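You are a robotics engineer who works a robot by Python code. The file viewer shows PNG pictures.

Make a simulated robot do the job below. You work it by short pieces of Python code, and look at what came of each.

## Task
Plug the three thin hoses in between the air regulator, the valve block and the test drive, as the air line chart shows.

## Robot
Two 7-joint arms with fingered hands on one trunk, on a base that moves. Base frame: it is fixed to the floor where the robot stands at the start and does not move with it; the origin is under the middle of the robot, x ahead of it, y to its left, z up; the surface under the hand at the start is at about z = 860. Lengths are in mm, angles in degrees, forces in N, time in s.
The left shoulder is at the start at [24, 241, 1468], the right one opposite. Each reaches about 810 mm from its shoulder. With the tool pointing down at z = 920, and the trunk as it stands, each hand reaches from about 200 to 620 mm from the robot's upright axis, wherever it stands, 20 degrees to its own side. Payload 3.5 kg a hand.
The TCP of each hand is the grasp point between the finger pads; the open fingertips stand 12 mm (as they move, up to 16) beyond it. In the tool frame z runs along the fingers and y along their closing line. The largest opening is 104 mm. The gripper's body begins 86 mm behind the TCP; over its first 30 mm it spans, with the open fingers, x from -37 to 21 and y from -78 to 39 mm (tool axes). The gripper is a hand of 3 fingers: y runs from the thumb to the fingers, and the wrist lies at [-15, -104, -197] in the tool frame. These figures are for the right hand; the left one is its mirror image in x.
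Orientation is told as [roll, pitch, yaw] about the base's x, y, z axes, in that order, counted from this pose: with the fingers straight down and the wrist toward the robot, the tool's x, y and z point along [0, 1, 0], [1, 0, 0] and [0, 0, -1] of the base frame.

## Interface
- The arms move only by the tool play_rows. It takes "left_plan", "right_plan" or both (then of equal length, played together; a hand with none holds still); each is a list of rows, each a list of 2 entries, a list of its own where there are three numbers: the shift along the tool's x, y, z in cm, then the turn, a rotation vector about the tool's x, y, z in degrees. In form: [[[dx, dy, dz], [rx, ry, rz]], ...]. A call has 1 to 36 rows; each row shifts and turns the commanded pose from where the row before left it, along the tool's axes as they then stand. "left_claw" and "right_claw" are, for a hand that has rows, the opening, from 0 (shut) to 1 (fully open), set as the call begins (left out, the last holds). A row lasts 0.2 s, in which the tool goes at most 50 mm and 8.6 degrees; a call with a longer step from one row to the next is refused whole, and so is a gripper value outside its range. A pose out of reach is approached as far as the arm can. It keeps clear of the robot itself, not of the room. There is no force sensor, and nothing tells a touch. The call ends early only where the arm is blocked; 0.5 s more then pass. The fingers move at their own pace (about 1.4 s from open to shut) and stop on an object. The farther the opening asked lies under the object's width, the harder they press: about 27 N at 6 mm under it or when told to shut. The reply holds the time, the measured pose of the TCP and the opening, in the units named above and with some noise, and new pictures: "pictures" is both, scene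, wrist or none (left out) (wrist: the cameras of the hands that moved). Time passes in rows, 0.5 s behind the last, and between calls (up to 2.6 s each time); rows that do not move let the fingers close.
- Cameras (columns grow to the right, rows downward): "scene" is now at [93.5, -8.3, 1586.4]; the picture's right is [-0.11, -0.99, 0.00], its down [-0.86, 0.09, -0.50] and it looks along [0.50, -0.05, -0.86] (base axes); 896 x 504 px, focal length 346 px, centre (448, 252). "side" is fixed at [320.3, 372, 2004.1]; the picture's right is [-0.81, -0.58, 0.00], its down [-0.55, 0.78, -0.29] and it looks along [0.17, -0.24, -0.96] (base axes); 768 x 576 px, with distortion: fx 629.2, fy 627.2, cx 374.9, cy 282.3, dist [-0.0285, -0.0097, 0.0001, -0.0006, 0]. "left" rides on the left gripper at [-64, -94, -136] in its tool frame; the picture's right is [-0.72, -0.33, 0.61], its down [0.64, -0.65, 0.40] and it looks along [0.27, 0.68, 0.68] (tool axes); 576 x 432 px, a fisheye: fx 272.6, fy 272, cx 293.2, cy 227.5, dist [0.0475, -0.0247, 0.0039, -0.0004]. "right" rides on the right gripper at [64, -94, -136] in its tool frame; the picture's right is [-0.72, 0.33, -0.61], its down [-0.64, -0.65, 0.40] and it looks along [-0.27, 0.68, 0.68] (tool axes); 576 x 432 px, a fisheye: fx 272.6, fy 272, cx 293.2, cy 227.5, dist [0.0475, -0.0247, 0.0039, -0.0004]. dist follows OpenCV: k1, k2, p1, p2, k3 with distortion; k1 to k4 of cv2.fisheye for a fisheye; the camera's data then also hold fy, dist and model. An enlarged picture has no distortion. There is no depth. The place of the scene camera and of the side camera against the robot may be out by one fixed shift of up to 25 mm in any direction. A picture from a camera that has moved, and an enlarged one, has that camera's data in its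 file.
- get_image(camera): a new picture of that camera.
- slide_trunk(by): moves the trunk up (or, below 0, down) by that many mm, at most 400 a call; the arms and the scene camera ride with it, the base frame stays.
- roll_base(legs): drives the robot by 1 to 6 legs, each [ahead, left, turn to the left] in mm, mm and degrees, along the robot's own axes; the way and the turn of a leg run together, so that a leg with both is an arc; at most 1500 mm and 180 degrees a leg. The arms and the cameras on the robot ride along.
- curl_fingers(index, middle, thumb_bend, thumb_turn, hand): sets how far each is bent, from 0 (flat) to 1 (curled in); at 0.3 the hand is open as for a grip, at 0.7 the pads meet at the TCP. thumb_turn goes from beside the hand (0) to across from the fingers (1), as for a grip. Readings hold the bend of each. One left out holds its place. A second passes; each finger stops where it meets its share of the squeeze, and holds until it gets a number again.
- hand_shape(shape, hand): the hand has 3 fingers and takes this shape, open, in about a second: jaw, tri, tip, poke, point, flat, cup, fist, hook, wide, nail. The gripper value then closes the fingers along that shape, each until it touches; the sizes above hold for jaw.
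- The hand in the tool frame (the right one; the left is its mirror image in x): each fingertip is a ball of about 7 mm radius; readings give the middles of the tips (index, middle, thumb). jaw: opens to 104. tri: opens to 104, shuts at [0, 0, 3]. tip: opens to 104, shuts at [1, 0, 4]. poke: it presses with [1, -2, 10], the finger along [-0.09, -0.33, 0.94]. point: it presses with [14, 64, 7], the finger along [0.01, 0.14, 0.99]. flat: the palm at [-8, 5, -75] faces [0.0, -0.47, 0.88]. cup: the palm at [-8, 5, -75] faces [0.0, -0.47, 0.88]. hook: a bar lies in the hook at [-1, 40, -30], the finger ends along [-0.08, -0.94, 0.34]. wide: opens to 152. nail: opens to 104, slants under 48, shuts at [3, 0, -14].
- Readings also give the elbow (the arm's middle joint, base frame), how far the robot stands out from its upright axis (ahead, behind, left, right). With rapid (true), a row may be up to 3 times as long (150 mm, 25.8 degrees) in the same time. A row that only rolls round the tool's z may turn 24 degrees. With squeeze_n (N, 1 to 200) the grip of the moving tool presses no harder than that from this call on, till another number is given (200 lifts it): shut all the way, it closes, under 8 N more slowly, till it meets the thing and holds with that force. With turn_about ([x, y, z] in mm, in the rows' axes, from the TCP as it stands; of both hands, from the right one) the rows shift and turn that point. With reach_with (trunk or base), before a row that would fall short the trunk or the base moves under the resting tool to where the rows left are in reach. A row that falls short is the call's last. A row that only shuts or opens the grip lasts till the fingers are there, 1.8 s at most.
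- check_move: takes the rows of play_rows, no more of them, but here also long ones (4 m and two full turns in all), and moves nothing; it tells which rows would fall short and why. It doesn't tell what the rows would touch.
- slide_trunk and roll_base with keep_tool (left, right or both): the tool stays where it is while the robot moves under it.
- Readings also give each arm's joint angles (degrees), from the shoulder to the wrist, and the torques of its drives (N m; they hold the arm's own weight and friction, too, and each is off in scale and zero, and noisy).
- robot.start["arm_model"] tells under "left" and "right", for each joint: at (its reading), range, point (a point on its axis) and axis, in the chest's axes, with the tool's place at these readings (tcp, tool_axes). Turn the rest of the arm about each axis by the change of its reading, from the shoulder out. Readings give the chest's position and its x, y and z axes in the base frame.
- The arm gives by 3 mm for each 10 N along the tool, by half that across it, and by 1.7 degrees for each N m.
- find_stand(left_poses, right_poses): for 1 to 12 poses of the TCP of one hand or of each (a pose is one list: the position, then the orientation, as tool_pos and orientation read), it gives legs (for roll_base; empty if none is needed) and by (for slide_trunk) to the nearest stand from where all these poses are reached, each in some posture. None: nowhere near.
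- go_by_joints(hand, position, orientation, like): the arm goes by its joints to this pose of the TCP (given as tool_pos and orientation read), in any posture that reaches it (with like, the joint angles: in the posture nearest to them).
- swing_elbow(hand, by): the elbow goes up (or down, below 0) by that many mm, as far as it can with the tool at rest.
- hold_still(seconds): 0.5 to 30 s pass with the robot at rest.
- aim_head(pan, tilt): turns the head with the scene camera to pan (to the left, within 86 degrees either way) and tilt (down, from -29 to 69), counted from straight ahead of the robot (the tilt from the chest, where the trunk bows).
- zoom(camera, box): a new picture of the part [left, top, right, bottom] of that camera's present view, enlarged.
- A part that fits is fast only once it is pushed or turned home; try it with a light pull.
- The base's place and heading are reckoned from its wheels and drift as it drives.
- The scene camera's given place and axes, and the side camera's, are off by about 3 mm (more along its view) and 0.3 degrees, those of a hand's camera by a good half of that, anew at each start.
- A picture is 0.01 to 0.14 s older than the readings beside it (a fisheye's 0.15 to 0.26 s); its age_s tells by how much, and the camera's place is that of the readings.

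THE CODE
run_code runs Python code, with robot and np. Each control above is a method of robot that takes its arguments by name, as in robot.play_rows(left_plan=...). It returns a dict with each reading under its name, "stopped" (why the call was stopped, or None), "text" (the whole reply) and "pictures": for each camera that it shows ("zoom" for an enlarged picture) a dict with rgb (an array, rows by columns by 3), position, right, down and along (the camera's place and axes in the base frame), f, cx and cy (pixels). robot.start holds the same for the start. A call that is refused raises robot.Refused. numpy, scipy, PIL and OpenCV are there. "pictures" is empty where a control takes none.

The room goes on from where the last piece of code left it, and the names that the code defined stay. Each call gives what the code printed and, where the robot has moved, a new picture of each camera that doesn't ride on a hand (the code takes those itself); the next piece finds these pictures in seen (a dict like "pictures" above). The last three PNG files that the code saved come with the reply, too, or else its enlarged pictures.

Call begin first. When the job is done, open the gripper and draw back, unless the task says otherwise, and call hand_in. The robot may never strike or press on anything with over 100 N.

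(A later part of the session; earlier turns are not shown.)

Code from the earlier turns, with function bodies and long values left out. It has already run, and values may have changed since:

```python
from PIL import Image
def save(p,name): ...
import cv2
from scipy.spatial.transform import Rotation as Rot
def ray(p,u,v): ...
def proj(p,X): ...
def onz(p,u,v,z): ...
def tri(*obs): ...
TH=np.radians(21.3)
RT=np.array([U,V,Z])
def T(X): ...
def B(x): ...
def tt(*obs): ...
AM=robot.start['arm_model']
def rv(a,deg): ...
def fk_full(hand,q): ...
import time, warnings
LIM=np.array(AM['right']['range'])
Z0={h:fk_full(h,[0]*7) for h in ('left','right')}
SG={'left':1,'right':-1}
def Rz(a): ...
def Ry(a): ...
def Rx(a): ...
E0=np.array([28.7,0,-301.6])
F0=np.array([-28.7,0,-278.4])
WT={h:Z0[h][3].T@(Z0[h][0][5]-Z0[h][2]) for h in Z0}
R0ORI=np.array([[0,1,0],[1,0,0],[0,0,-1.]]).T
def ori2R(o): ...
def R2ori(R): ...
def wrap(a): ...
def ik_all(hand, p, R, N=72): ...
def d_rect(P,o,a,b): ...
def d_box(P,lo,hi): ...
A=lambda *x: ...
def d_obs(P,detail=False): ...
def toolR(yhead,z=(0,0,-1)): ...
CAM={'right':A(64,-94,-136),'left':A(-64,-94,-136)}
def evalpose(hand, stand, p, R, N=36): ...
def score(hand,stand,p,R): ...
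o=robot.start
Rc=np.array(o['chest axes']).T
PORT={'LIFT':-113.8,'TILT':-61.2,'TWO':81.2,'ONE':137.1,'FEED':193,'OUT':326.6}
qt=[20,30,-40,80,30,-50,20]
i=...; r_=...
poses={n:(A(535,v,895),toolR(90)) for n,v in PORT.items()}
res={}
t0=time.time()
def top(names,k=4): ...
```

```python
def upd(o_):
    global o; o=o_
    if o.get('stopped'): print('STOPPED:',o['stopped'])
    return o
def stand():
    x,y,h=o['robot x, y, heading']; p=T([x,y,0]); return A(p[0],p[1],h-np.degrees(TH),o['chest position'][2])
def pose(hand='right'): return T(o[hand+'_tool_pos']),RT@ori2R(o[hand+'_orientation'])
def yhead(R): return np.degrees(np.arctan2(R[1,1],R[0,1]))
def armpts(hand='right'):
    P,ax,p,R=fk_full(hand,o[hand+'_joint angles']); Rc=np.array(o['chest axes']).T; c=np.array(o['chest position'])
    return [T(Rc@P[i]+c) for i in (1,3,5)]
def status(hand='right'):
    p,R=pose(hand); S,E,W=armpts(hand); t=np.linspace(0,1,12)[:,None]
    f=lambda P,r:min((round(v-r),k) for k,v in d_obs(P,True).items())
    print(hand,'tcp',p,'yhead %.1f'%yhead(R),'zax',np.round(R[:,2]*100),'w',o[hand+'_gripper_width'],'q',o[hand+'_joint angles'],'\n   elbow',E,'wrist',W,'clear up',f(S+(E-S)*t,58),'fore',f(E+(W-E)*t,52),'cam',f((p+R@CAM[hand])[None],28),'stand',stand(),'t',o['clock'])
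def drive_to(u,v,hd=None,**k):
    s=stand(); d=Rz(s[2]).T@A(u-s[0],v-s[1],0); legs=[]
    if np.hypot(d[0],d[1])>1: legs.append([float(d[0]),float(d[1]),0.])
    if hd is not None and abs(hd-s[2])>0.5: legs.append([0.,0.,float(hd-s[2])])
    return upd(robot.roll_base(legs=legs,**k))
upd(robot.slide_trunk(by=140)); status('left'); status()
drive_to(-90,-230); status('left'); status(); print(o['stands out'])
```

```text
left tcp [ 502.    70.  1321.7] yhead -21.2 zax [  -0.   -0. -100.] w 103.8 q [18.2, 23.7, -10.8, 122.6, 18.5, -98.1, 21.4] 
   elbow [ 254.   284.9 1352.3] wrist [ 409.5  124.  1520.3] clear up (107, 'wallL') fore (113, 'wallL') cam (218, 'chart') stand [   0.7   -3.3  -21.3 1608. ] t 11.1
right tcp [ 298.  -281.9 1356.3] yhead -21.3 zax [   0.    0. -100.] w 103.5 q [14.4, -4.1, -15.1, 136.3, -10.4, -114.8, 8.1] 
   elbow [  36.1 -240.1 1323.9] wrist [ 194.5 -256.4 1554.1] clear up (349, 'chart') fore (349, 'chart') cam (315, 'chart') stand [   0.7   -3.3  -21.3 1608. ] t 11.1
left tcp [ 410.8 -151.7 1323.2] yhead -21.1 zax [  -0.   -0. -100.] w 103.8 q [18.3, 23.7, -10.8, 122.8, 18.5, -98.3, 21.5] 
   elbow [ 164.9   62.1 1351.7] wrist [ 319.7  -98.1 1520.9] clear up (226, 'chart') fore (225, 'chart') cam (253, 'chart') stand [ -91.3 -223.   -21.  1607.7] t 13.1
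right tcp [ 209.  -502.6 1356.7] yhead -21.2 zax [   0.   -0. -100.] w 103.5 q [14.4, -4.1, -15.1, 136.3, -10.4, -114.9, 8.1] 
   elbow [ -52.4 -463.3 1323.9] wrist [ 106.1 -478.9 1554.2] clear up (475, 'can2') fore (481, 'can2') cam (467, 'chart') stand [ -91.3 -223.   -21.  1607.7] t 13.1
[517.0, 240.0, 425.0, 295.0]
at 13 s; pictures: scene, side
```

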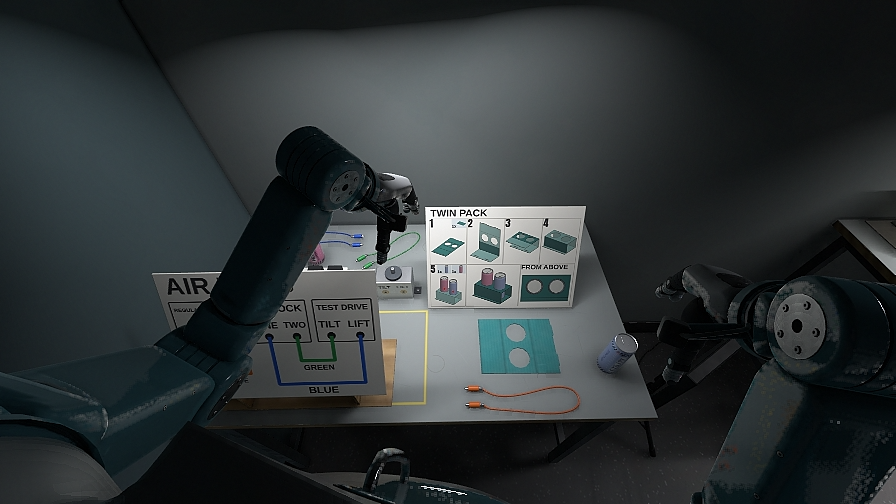

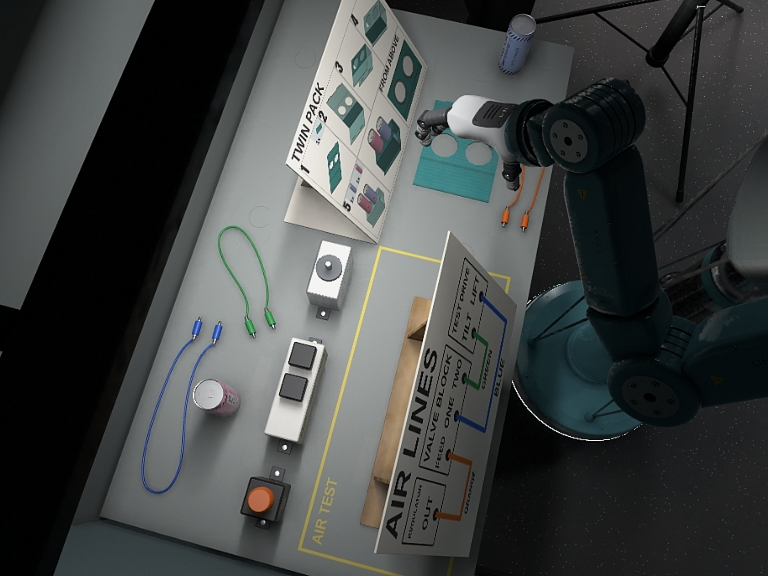

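```python
S1=seen['side']; save(S1,'ref_side.png')
def zm(cam,box,name=None):
    p=robot.zoom(camera=cam,box=[int(round(b)) for b in box])['pictures']['zoom']
    if name: save(p,name)
    return p
zs1=zm('side',[170,275,298,371],'a.png'); zs2=zm('side',[455,165,583,261],'b.png'); zs3=zm('side',[130,200,520,570],'c.png')
for z in (zs1,zs2,zs3): print(z['f'],z['cx'],z['cy'])
```

```text
3752.0 1226.1 43.6
3742.2 -476.6 703.1
966.9 461.6 127.3
at 13 s; pictures: a.png, b.png, c.png
```

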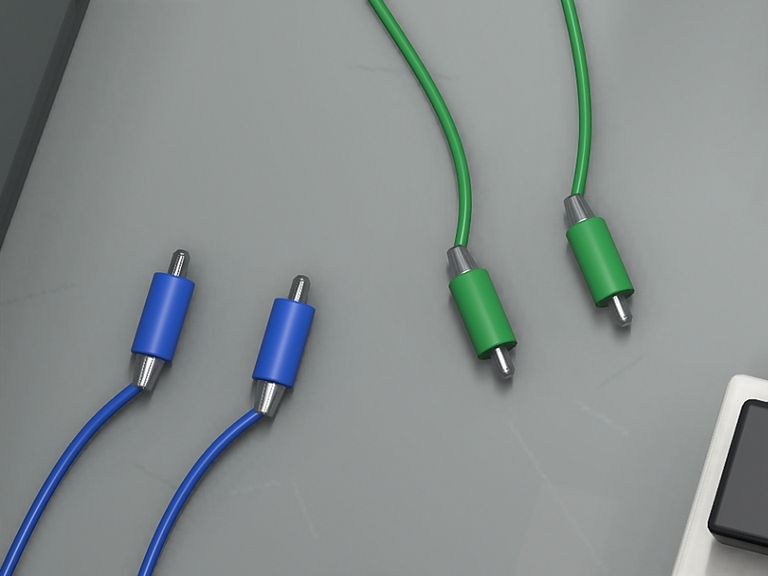

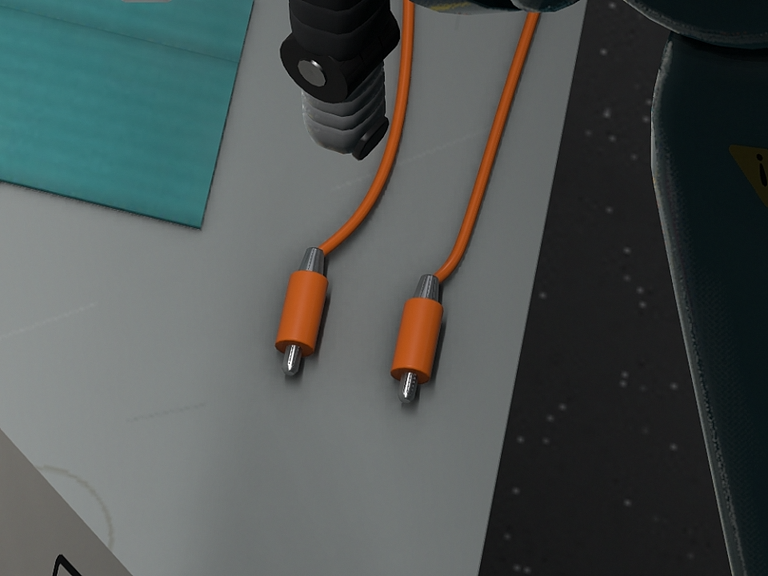

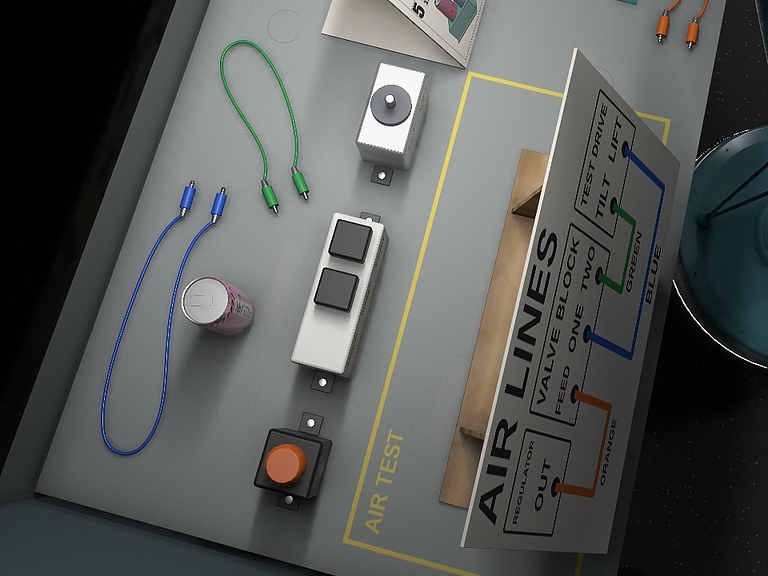

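```python
drive_to(-91.3,-223,75); status('left'); status(); print(o['stands out'])
def chestR(): return np.array(o['chest axes']).T
def q2pose(hand,q):
    P,ax,p,R=fk_full(hand,q); return chestR()@p+np.array(o['chest position']),chestR()@R
for q in ([-10,12,0,35,0,-20,0],[-35,12,0,100,0,-70,0]):
    P,ax,p,R=fk_full('left',q); print(P[3],P[5],p)
```

```text
left tcp [-218.   265.4 1323.8] yhead 75.3 zax [   0.   -0. -100.] w 103.8 q [18.3, 23.7, -10.8, 122.8, 18.5, -98.3, 21.5] 
   elbow [-401.5   -3.9 1351.6] wrist [-259.7  168.  1520.7] clear up (396, 'wallL') fore (230, 'wallL') cam (263, 'wallL') stand [ -91.  -225.6   75.5 1607.1] t 17.4
right tcp [ 155.   102.6 1355.9] yhead 75.3 zax [  -0.   -0. -100.] w 103.5 q [14.5, -4.1, -15.1, 136.3, -10.4, -114.9, 8.1] 
   elbow [ 145.2 -159.7 1323.2] wrist [ 142.9   -0.9 1553.8] clear up (235, 'chart') fore (241, 'chart') cam (394, 'wallL') stand [ -91.  -225.6   75.5 1607.1] t 17.4
[517.0, 240.0, 424.0, 297.0]
[  -2.9  303.3 -295.5] [  89.7  354.1 -554.6] [  74.   385.5 -775.5]
[-125.6  303.3 -258.2] [ 114.2  299.1 -402.2] [  60.7  327.7 -617.5]
at 17 s; pictures: scene, side
```

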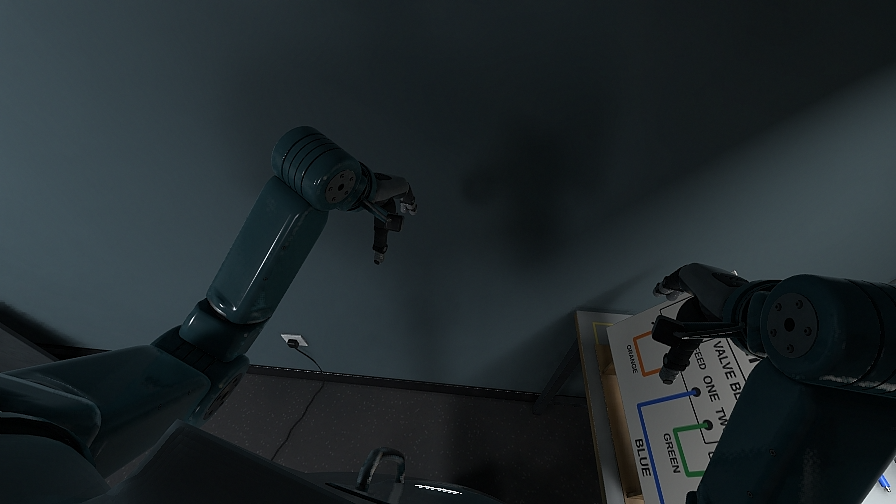

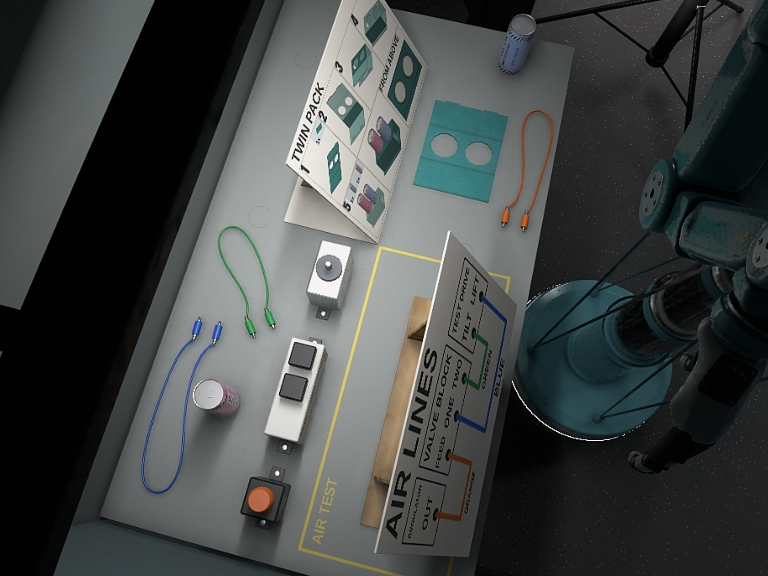

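```python
sc=seen['scene']; print('wall base',T(onz(sc,300,377,0)),T(onz(sc,520,400,0)),'leg',T(onz(sc,540,412,0)))
q=[-35,12,0,100,0,-70,0]; p,R=q2pose('left',q)
upd(robot.go_by_joints(hand='left',position=p.tolist(),orientation=R2ori(R).tolist(),like=q)); status('left'); print(o['stands out'])
upd(robot.play_rows(right_plan=[[[0,0,0],[0,0,0]]],right_claw=0.125)); print(o['right_gripper_width'],o['right_fingertips'],o['right_bend'])
r=robot.get_image(camera='right')['pictures']['right']; save(r,'a.png')
c=proj(r,o['right_tool_pos']); print(c)
zz=zm('right',[c[0]-70,c[1]-60,c[0]+70,c[1]+60],'b.png')
c=proj(sc,o['right_tool_pos']); zz=zm('scene',[c[0]-80,c[1]-70,c[0]+100,c[1]+50],'c.png')
```

```text
wall base [-897.3  441.4    0. ] [200.9 433.    0. ] leg [292.8 386.9   0. ]
left tcp [-391.8  -82.9  989. ] yhead 77.0 zax [-37. -58. -73.] w 103.8 q [-35.1, 12.4, -0.1, 100.0, 0.5, -69.7, 0.2] 
   elbow [-417.2 -268.2 1350.1] wrist [-351.7  -37.9 1205.4] clear up (535, 'wallL') fore (436, 'wallL') cam (518, 'wallL') stand [ -91.  -225.6   75.5 1607.5] t 19.6
[456.0, 240.0, 359.0, 297.0]
9.7 [[6.5, 9.7, 3.1], [-10.6, 11.3, 4.4], [-0.5, -10.0, 2.3]] [0.69, 0.67, 0.66, 1.0]
[283.2 281.1]
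at 22 s; pictures: scene, side, a.png, b.png, c.png
```

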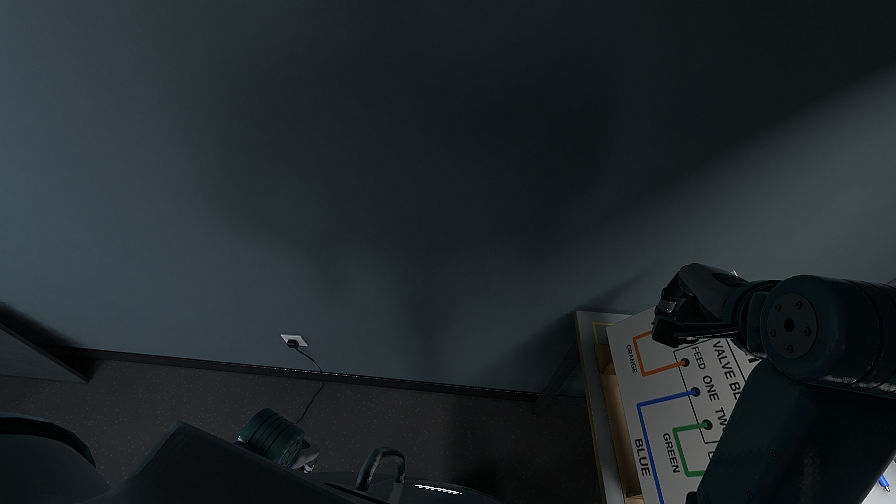

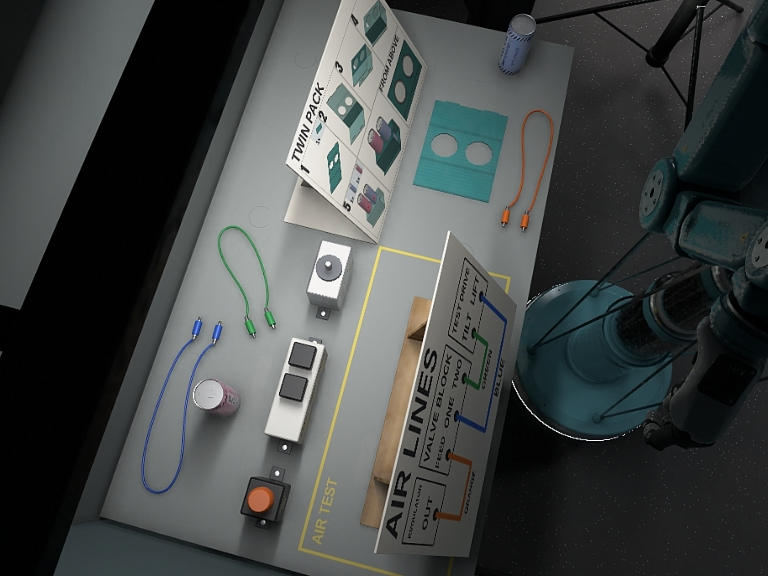

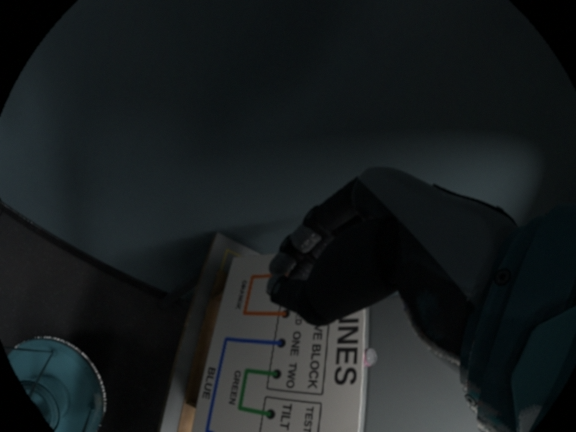

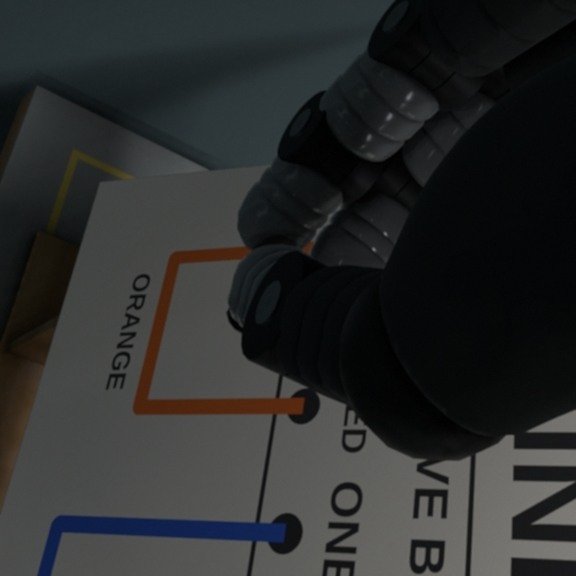

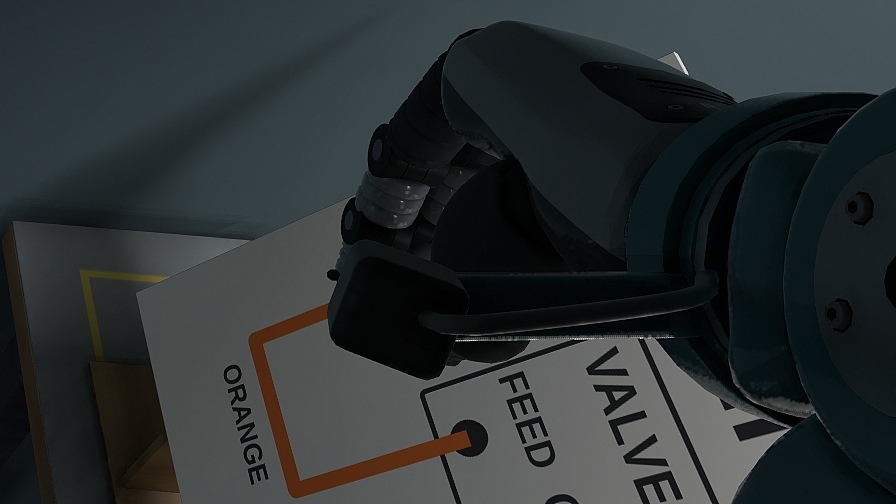

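```python
ims=[]
def mark(p,pts,col=(255,0,0)):
    im=np.ascontiguousarray(np.asarray(p['rgb']).astype(np.uint8)).copy()
    for X in pts:
        c=proj(p,X); cv2.drawMarker(im,(int(round(c[0])),int(round(c[1]))),col,cv2.MARKER_CROSS,9,1)
    return im
def bright(im,g=0.6): return (255*(np.asarray(im)/255.)**g).astype(np.uint8)
for sh in ('tri','tip','nail','jaw'):
    upd(robot.hand_shape(shape=sh,hand='right'))
    for cl in (0.3,0.14):
        upd(robot.play_rows(right_plan=[[[0,0,0],[0,0,0]]]*5,right_claw=cl)); print(sh,cl,o['right_gripper_width'],o['right_fingertips'],o['right_bend'])
    zz=zm('right',[213,221,353,341]); p=A(*o['right_tool_pos']); R=ori2R(o['right_orientation'])
    ims.append(bright(mark(zz,[p+R@A(x,0,4) for x in (-30,-20,-10,0,10,20,30)])))
Image.fromarray(np.vstack([np.hstack(ims[:2]),np.hstack(ims[2:])])).save('a.png')
print(o['right_tool_pos'],o['right_orientation'])
```

```text
tri 0.3 30.7 [[8.3, 22.8, 3.8], [-8.7, 22.4, 3.7], [0.4, -23.3, 2.9]] [0.58, 0.58, 0.58, 1.0]
tri 0.14 13.1 [[9.4, 14.0, 4.0], [-9.4, 14.0, 4.9], [0.3, -14.9, 2.7]] [0.64, 0.65, 0.65, 1.0]
tip 0.3 31.4 [[-0.2, 23.1, 4.0], [-9.2, -3.3, -47.6], [0.3, -22.1, 3.1]] [0.57, 0.93, 0.58, 1.0]
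tip 0.14 14.3 [[0.6, 14.0, 4.5], [-9.2, -3.3, -47.6], [-0.4, -14.8, 2.6]] [0.64, 0.93, 0.65, 1.0]
nail 0.3 31.4 [[2.4, 22.8, -14.4], [-9.8, -3.8, -47.0], [2.0, -23.2, -15.0]] [0.7, 0.93, 0.5, 1.0]
nail 0.14 14.4 [[2.6, 14.3, -12.7], [-9.8, -3.8, -47.0], [2.1, -14.6, -14.9]] [0.73, 0.93, 0.5, 1.0]
jaw 0.3 33.0 [[5.8, 22.9, 4.3], [-11.2, 22.7, 4.6], [0.1, -24.5, 2.7]] [0.58, 0.58, 0.57, 1.0]
jaw 0.14 14.1 [[6.2, 14.3, 3.9], [-10.9, 13.3, 3.8], [0.6, -14.9, 2.8]] [0.65, 0.65, 0.65, 1.0]
[108.1, 153.3, 1354.8] [0.0, 0.1, 96.6]
at 44 s; pictures: scene, side, a.png
```

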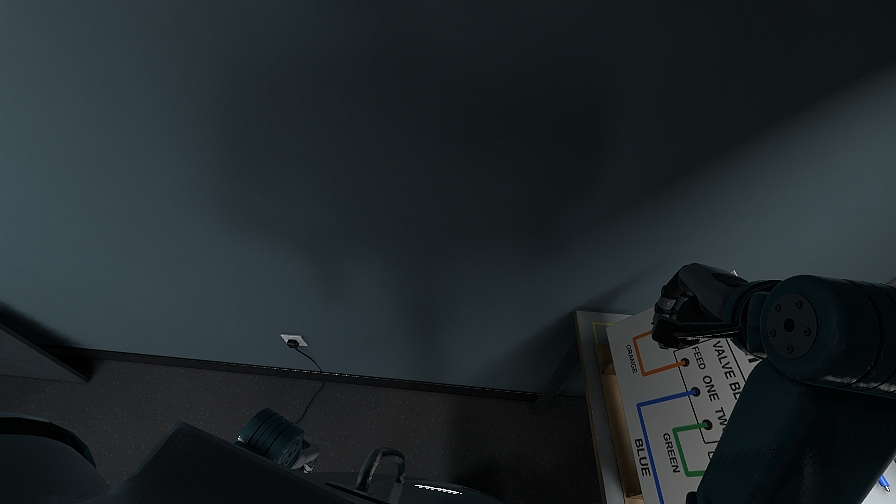

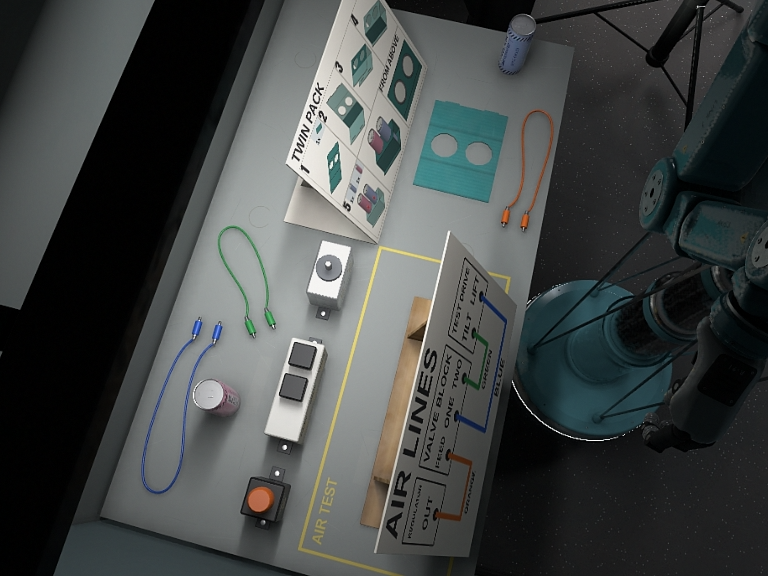

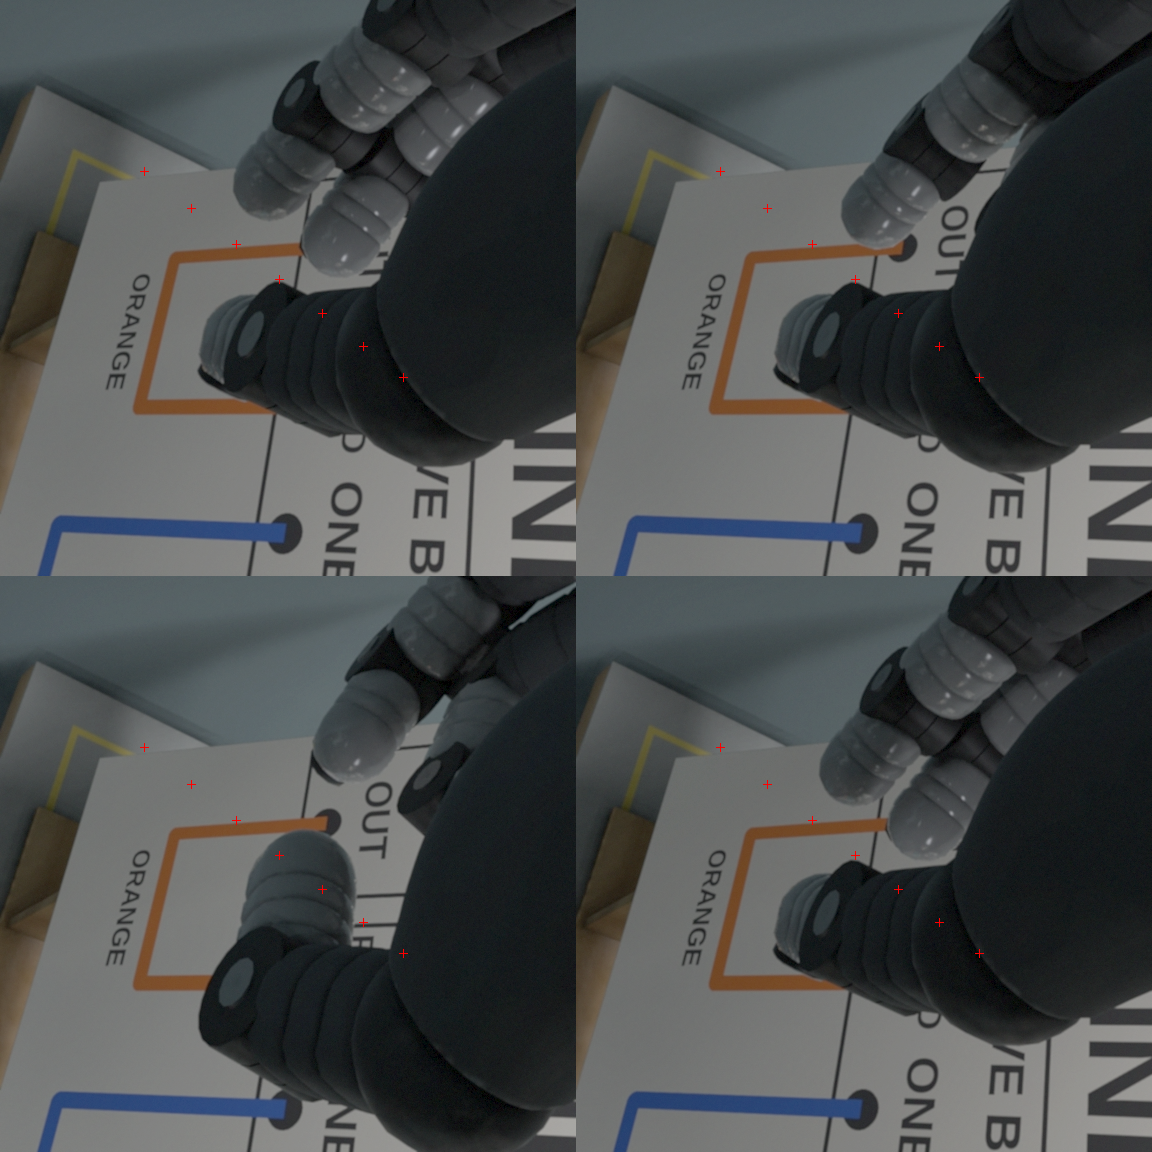

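```python
def listpost(st,p,R,hand='right',minsc=15,N=36,step=1):
    r=evalpose(hand,st,A(*p),R,N)
    if r is None: print('  none'); return
    Q,E,cl,mg=r
    for i in range(0,len(Q),step):
        if min(cl[i],3*mg[i])>minsc: print('  ',np.round(Q[i]),np.round(E[i]),round(cl[i]),round(mg[i]))
st=(40,-100,80,1410)
for p,yh in [((263,-300,868),185),((283,-300,1050),185),((300,-280,1250),140),((490,-170,1150),90),((535,193,895),90)]:
    print(p,yh); listpost(st,p,toolR(yh),N=18)
print(robot.check_move(right_plan=[[[0,0,2],[0,0,0]]]))
```

```text
(263, -300, 868) 185
   [  18.   59. -141.  108.  -72.  -29.   62.] [ 532. -135. 1241.] 38 6
   [ -12.   68. -102.  108.  -69.  -13.   47.] [ 538. -203. 1273.] 78 36
   [-50.  64. -54. 108.  44.  -5. -78.] [ 519. -272. 1299.] 114 16
   [  18.   59. -141.  108.  108.   29. -118.] [ 532. -135. 1241.] 38 6
   [ -12.   68. -102.  108.  111.   13. -133.] [ 538. -203. 1273.] 78 36
   [ -50.   64.  -54.  108. -136.    5.  102.] [ 519. -272. 1299.] 114 16
   [130. 116. 126. 108.  44.  -5. -78.] [ 519. -272. 1299.] 114 21
   [ 130.  116.  126.  108. -136.    5.  102.] [ 519. -272. 1299.] 114 21
(283, -300, 1050) 185
(300, -280, 1250) 140
(490, -170, 1150) 90
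   [-58.   0.  91. 134.  98. -92. -54.] [ 264. -378. 1249.] 140 8
   [124.  54.  87. 134. -98. -93. 163.] [ 560.  -45. 1497.] 171 9
   [ 154.   51.   73.  134. -105.  -74.  167.] [ 541. -100. 1563.] 176 5
   [-58.   0.  91. 134. -82.  92. 126.] [ 264. -378. 1249.] 140 8
   [124.  54.  87. 134.  82.  93. -17.] [ 560.  -45. 1497.] 171 10
   [154.  51.  73. 134.  75.  74. -13.] [ 541. -100. 1563.] 176 10
   [-56. 126. -93. 134. -98. -93. 163.] [ 560.  -45. 1497.] 171 9
   [ -26.  129. -107.  134. -105.  -74.  167.] [ 541. -100. 1563.] 176 5
   [-56. 126. -93. 134.  82.  93. -17.] [ 560.  -45. 1497.] 171 10
   [ -26.  129. -107.  134.   75.   74.  -13.] [ 541. -100. 1563.] 176 10
   [  -2.  135. -116.  134.   66.   56.   -6.] [ 506. -169. 1607.] 176 10
(535, 193, 895) 90
   [  70.   65. -135.   85.  -44.  -14.  142.] [ 563.  -38. 1341.] 92 12
   [ 39.  70. -90.  85.  12.  -9.  70.] [ 564.  -89. 1308.] 83 57
   [  7.  65. -46.  85.  51. -17.  16.] [ 547. -130. 1267.] 57 59
   [ -6.  54. -19.  85.  56. -29.  -5.] [ 516. -157. 1223.] 30 59
   [  70.   65. -135.   85.  136.   14.  -38.] [ 563.  -38. 1341.] 92 12
   [   7.   65.  -46.   85. -129.   17. -164.] [ 547. -130. 1267.] 57 8
{'stopped': None, 'text': 'every row is in reach\nright fingertips at the last pose, as now bent (base frame): [[99.0, 166.0, 1332.0], [116.0, 168.0, 1332.0], [109.0, 138.0, 1333.0]]', 'every row is in reach': '', 'right fingertips at the last pose, as now bent (base frame)': [[99.0, 166.0, 1332.0], [116.0, 168.0, 1332.0], [109.0, 138.0, 1333.0]], 'pictures': {}}
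at 44 s; pictures: scene, side
```

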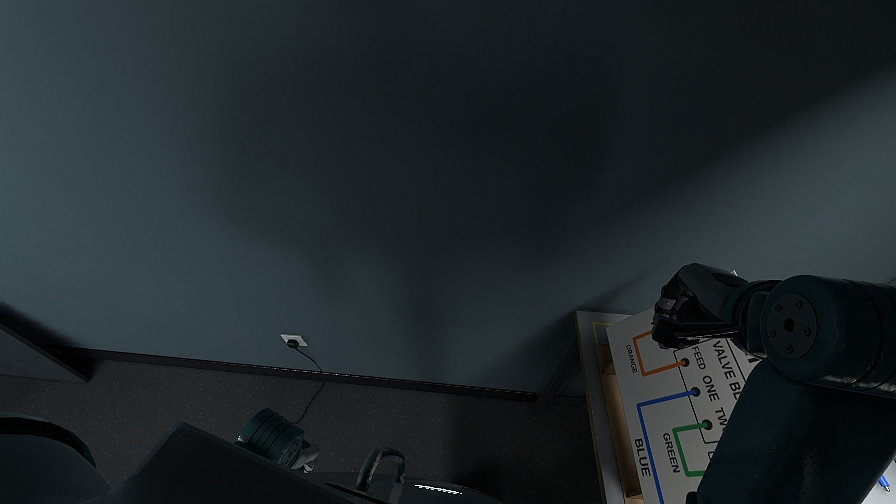

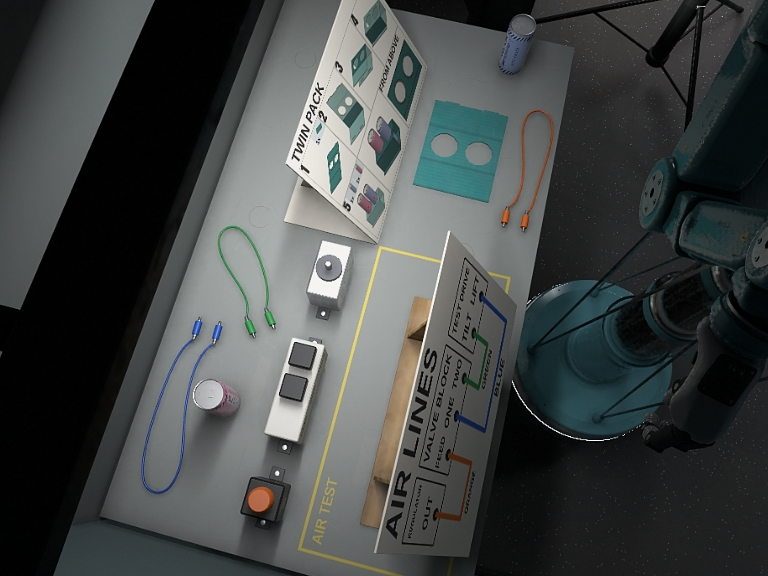

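```python
upd(robot.play_rows(right_plan=[[[0,0,0],[0,0,0]]]*3,right_claw=0.28))
drive_to(10,-570); status()
s=stand(); st=(s[0],s[1],s[2],1430)
for p,yh in [((263,-300,868),185),((283,-300,1000),185),((300,-280,1200),140),((490,-170,1150),90),((535,-100,895),90)]:
    print(p,yh); listpost(st,p,toolR(yh),N=18)
upd(robot.aim_head(pan=-35,tilt=60))
```

```text
right tcp [ 253.8 -239.  1356.2] yhead 75.2 zax [   0.   -0. -100.] w 27.9 q [14.4, -4.1, -15.1, 136.2, -10.4, -114.8, 8.1] 
   elbow [ 243.9 -503.6 1322.6] wrist [ 242.3 -344.1 1552.7] clear up (306, 'can2') fore (312, 'can2') cam (400, 'chart') stand [   8.5 -566.9   75.5 1606.7] t 47.5
(263, -300, 868) 185
   [  62.   33. -124.   70.  143.  -34. -113.] [ 442. -423. 1290.] 116 21
   [  49.   37. -100.   70.  117.  -43. -101.] [ 448. -461. 1258.] 116 47
   [ 36.  36. -75.  70.  98. -55. -96.] [ 437. -495. 1224.] 116 59
   [ 24.  31. -52.  70.  82. -67. -96.] [ 411. -522. 1191.] 116 48
   [  16.   23.  -31.   70.   67.  -78. -100.] [ 373. -538. 1164.] 116 37
   [  11.   13.  -13.   70.   51.  -88. -106.] [ 327. -541. 1146.] 116 27
   [  10.    2.    4.   70.   35.  -96. -115.] [ 278. -531. 1139.] 72 19
   [  13.   -9.   21.   70.   17. -102. -125.] [ 234. -510. 1144.] 24 13
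   [  62.   33. -124.   70.  -37.   34.   67.] [ 442. -423. 1290.] 116 23
   [  49.   37. -100.   70.  -63.   43.   79.] [ 448. -461. 1258.] 116 47
   [ 36.  36. -75.  70. -82.  55.  84.] [ 437. -495. 1224.] 116 59
   [ 24.  31. -52.  70. -98.  67.  84.] [ 411. -522. 1191.] 116 48
   [  16.   23.  -31.   70. -113.   78.   80.] [ 373. -538. 1164.] 116 37
   [  11.   13.  -13.   70. -129.   88.   74.] [ 327. -541. 1146.] 116 27
   [  10.    2.    4.   70. -145.   96.   65.] [ 278. -531. 1139.] 72 19
(283, -300, 1000) 185
   [  85.   46. -130.   97.  134.  -36.  -96.] [ 498. -443. 1391.] 114 17
   [  65.   52. -101.   97.  112.  -49.  -84.] [ 507. -485. 1338.] 114 46
   [ 42.  51. -69.  97.  97. -64. -79.] [ 495. -520. 1280.] 114 47
   [ 24.  43. -42.  97.  84. -79. -79.] [ 461. -544. 1226.] 114 36
   [ 15.  31. -22.  97.  71. -95. -82.] [ 410. -554. 1181.] 114 20
   [  11.   17.   -7.   97.   57. -108.  -89.] [ 349. -549. 1151.] 114 7
   [  85.   46. -130.   97.  -46.   36.   84.] [ 498. -443. 1391.] 114 17
   [  65.   52. -101.   97.  -68.   49.   96.] [ 507. -485. 1338.] 114 46
   [ 42.  51. -69.  97. -83.  64. 101.] [ 495. -520. 1280.] 114 47
   [ 24.  43. -42.  97. -96.  79. 101.] [ 461. -544. 1226.] 114 36
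   [  15.   31.  -22.   97. -109.   95.   98.] [ 410. -554. 1181.] 114 20
   [  11.   17.   -7.   97. -123.  108.   91.] [ 349. -549. 1151.] 114 7
(300, -280, 1200) 140
   [ 110.   71. -120.  127.   97.  -41.  -14.] [ 544. -561. 1459.] 223 17
   [ 56.  71. -59. 127.  89. -59. -13.] [ 542. -569. 1374.] 223 17
   [ 30.  57. -25. 127.  82. -78. -15.] [ 513. -564. 1294.] 181 17
   [ 22.  41.  -9. 127.  74. -96. -18.] [ 463. -546. 1227.] 184 17
   [ 110.   71. -120.  127.  -83.   41.  166.] [ 544. -561. 1459.] 223 6
   [ 30.  57. -25. 127. -98.  78. 165.] [ 513. -564. 1294.] 181 7
   [  22.   41.   -9.  127. -106.   96.  162.] [ 463. -546. 1227.] 184 10
   [-43. 122.  25. 127. 113. -23. -23.] [ 521. -539. 1538.] 223 17
   [-35. 139.   9. 127. -10.  10. 105.] [ 474. -506. 1602.] 220 8
   [-43. 122.  25. 127. -67.  23. 157.] [ 521. -539. 1538.] 223 15
(490, -170, 1150) 90
   [  91.   68. -106.   96.   75.  -39.   22.] [ 542. -541. 1423.] 176 41
   [ 54.  66. -58.  96.  67. -53.  15.] [ 535. -553. 1356.] 176 48
   [ 34.  55. -27.  96.  58. -67.   7.] [ 510. -549. 1293.] 176 48
   [ 27.  42.  -8.  96.  48. -80.  -3.] [ 470. -531. 1241.] 176 35
   [ 27.  27.   6.  96.  37. -90. -14.] [ 420. -501. 1206.] 176 25
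   [ 31.  13.  19.  96.  23. -98. -28.] [ 365. -462. 1193.] 153 17
   [  37.    0.   32.   96.    7. -102.  -43.] [ 313. -419. 1203.] 115 13
   [  46.  -11.   47.   96.   -9. -102.  -58.] [ 270. -377. 1235.] 105 12
   [ 102.  -16.  122.   96.  -59.  -66. -107.] [ 260. -309. 1478.] 157 7
   [ 113.   -7.  138.   96.  -68.  -53. -115.] [ 300. -327. 1530.] 163 9
   [  91.   68. -106.   96. -105.   39. -158.] [ 542. -541. 1423.] 176 14
   [  54.   66.  -58.   96. -113.   53. -165.] [ 535. -553. 1356.] 176 7
   [  27.   27.    6.   96. -143.   90.  166.] [ 420. -501. 1206.] 176 6
   [  31.   13.   19.   96. -157.   98.  152.] [ 365. -462. 1193.] 153 7
   [102. -16. 122.  96. 121.  66.  73.] [ 260. -309. 1478.] 157 7
   [113.  -7. 138.  96. 112.  53.  65.] [ 300. -327. 1530.] 163 9
   [-53. 134.  14.  96.  95.  -8.  28.] [ 500. -481. 1536.] 176 13
   [ -53.  134.   14.   96.  -85.    8. -152.] [ 500. -481. 1536.] 176 13
(535, -100, 895) 90
  none
at 49 s; pictures: scene, side
```

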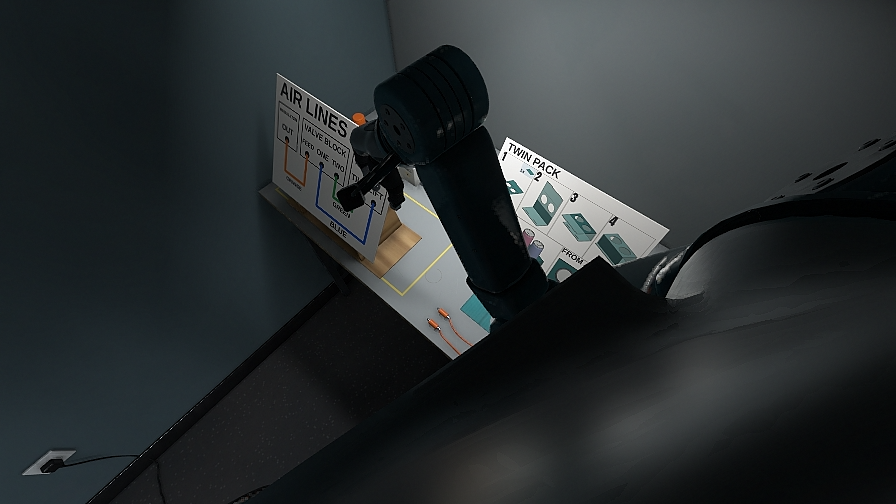

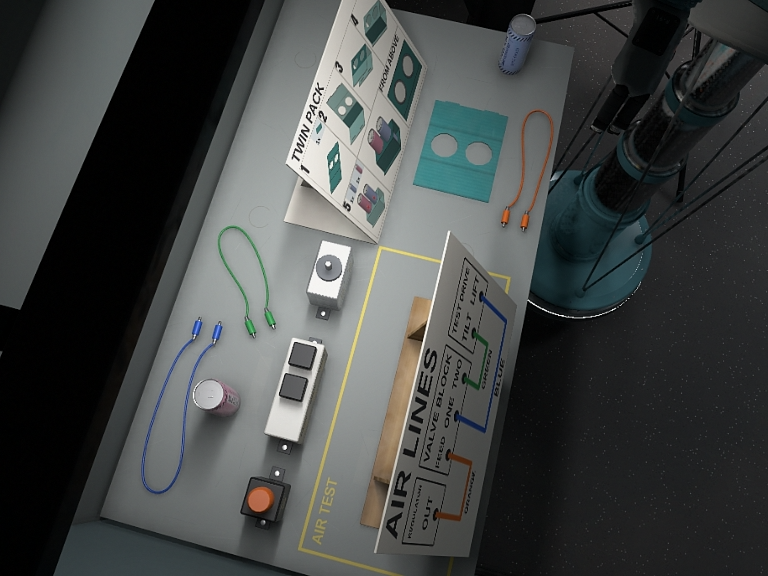

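```python
cmd=None
def sync():
    global cmd; cmd=pose()
def mkrows(p0,R0,p1,R1,vm,wm,ease=True):
    rvec=Rot.from_matrix(R0.T@R1).as_rotvec(); ang=np.degrees(np.linalg.norm(rvec)); L=np.linalg.norm(p1-p0)
    n=max(1,int(np.ceil(max(L/vm,ang/wm)-1e-6)))
    w=np.ones(n)
    if ease and n>=2: w=np.r_[0.5,np.ones(n-1),0.5]
    s=np.cumsum(w)/w.sum(); rows=[]; pp,Rp=p0,R0
    for k in s:
        p=p0+(p1-p0)*k; R=R0@Rot.from_rotvec(rvec*k).as_matrix()
        rows.append([(Rp.T@(p-pp)/10).tolist(),np.degrees(Rot.from_matrix(Rp.T@R).as_rotvec()).tolist()]); pp,Rp=p,R
    return rows
def go(p=None,R=None,d=None,vm=25,wm=6,claw=None,quiet=False,hold=0,**k):
    global cmd
    p0,R0=cmd; p1=p0.copy() if p is None else A(*p)
    if d is not None: p1=p1+A(*d)
    R1=R0 if R is None else (toolR(R) if np.isscalar(R) else R)
    rows=mkrows(p0,R0,p1,R1,vm,wm)+[[[0,0,0],[0,0,0]]]*hold
    for i in range(0,len(rows),36):
        kw=dict(k); 
        if claw is not None: kw['right_claw']=claw
        upd(robot.play_rows(right_plan=rows[i:i+36],**kw))
        if o.get('stopped'): print(o['text'][:400]); sync(); status(); raise RuntimeError('stopped')
    cmd=(p1,R1); pm,Rm=pose(); e=pm-p1; er=np.degrees(Rot.from_matrix(Rm@R1.T).as_rotvec())
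    if not quiet: print('err',e,er); status()
    if np.linalg.norm(e)>8: print(o['text'][:600]); sync(); raise RuntimeError('short')
    return e
sync()
go((270,-290,1290),115)
go((275,-300,1200),160)
upd(robot.slide_trunk(by=-177)); sync(); status()
```

```text
err [-1.4 -2.1  0.9] [ 0.1 -0.3 -0.2]
right tcp [ 268.6 -292.1 1290.9] yhead 114.8 zax [   0.    0. -100.] w 28.0 q [0.0, 19.8, -5.4, 136.6, 35.9, -95.2, -11.8] 
   elbow [ 349.4 -605.1 1322.8] wrist [ 325.7 -380.1 1487.7] clear up (275, 'can2') fore (281, 'can2') cam (378, 'chart') stand [   8.5 -567.1   75.5 1607.6] t 51.1
err [-0.8 -2.  -1. ] [ 0.1 -0.1  0.1]
right tcp [ 274.2 -302.  1199. ] yhead 160.1 zax [   0.    0. -100.] w 28.0 q [4.3, 28.8, -12.5, 110.6, 62.9, -88.1, -59.6] 
   elbow [ 393.2 -596.7 1343.1] wrist [ 377.4 -322.3 1396.7] clear up (296, 'can2') fore (238, 'chart') cam (298, 'chart') stand [   8.5 -567.1   75.5 1607.6] t 53.3
right tcp [ 273.6 -302.1 1024.5] yhead 160.0 zax [   0.    0. -100.] w 28.0 q [10.7, 43.5, -27.7, 112.3, 71.8, -73.0, -52.3] 
   elbow [ 454.4 -591.8 1208.6] wrist [ 375.6 -323.5 1220.7] clear up (172, 'can2') fore (173, 'chart') cam (259, 'can2') stand [   8.5 -567.1   75.5 1429.3] t 56.0
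at 56 s; pictures: scene, side
```

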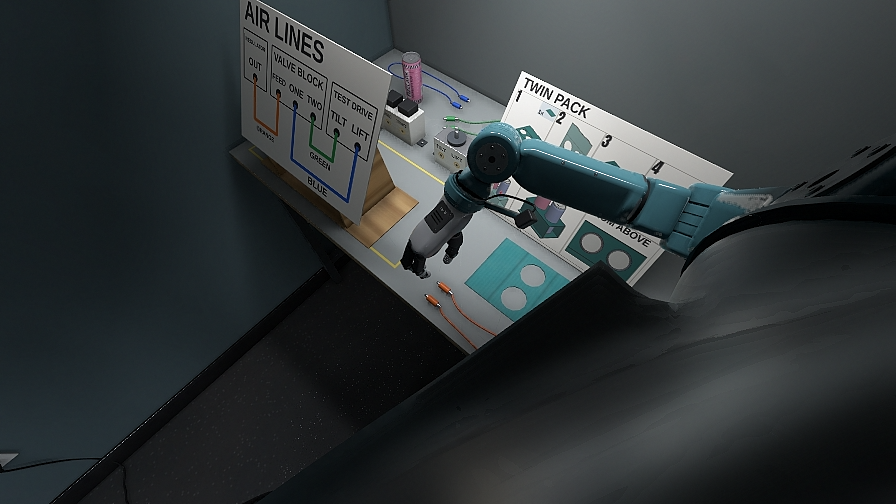

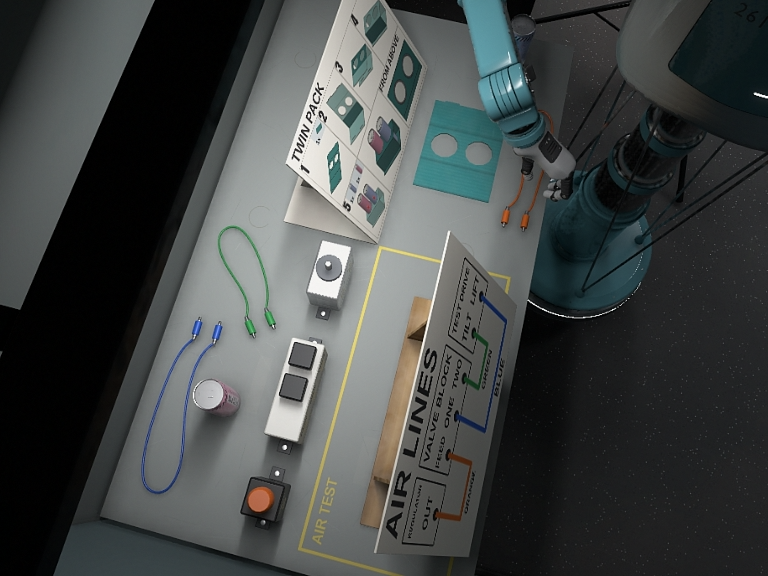

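```python
np.set_printoptions(precision=2)
for i in range(6):
    upd(robot.hold_still(seconds=0.5)); print(pose()[0],o['right_orientation'],o['chest position'],o['robot x, y, heading'],o['right_gripper_width'])
go((265,-325,930),185)
for i in range(4):
    upd(robot.hold_still(seconds=0.5)); print(pose()[0],o['right_orientation'],o['chest position'])
def hz(X,half=36,name=None,cam='right'):
    base=robot.get_image(camera=cam)['pictures'][cam]; c=proj(base,B(X))
    if cam=='right': box=[c[0]-half*4/3,c[1]-half,c[0]+half*4/3,c[1]+half]
    elif cam=='side': box=[c[0]-half*4/3,c[1]-half,c[0]+half*4/3,c[1]+half]
    else: box=[c[0]-half*16/9,c[1]-half,c[0]+half*16/9,c[1]+half]
    return zm(cam,box,name)
r=robot.get_image(camera='right')['pictures']['right']; save(r,'a.png')
v1=hz((283,-300,864),48,'b.png'); print(v1['f'],v1['rgb'].shape,T(v1['position']))
```

```text
[ 273.6  -302.23 1024.  ] [-0.1, 0.1, -178.7] [212.1, -518.6, 1429.2] [213.9, -525.3, 96.8] 28.0
[ 273.6  -302.23 1024.  ] [-0.1, 0.1, -178.7] [212.1, -518.5, 1429.2] [213.9, -525.3, 96.8] 28.0
[ 273.14 -300.66 1022.7 ] [-0.1, 0.1, -178.7] [212.1, -518.5, 1429.2] [213.9, -525.3, 96.8] 28.0
[ 273.14 -300.66 1022.7 ] [-0.1, 0.1, -178.7] [212.1, -518.5, 1429.2] [213.9, -525.3, 96.8] 28.0
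[ 273.14 -300.66 1022.7 ] [-0.1, 0.1, -178.7] [212.1, -518.5, 1429.2] [213.9, -525.3, 96.8] 28.0
[ 273.14 -300.66 1022.7 ] [-0.1, 0.1, -178.7] [212.1, -518.5, 1429.2] [213.9, -525.3, 96.8] 28.0
err [0.39 0.32 0.  ] [-0.03  0.3   0.  ]
right tcp [ 265.39 -324.68  930.  ] yhead -175.0 zax [  -1.   -0. -100.] w 28.0 q [14.8, 37.0, -38.6, 91.9, 75.5, -75.9, -85.8] 
   elbow [ 429.65 -566.12 1189.88] wrist [ 368.17 -300.77 1125.12] clear up (154, 'can2') fore (148, 'chart') cam (181, 'table') stand [   8.51 -567.02   75.5  1429.2 ] t 60.7
[ 265.44 -324.27  930.1 ] [0.0, -0.2, -153.8] [212.1, -518.5, 1429.2]
[ 265.53 -324.31  930.1 ] [0.0, -0.2, -154.0] [212.1, -518.5, 1429.2]
[ 265.53 -324.31  930.  ] [0.0, -0.2, -154.0] [212.1, -518.5, 1429.2]
[ 265.53 -324.31  930.  ] [0.0, -0.2, -154.0] [212.1, -518.5, 1429.2]
1053.3 (576, 576, 3) [ 364.72 -379.62 1065.5 ]
at 63 s; pictures: scene, side, a.png, b.png
```

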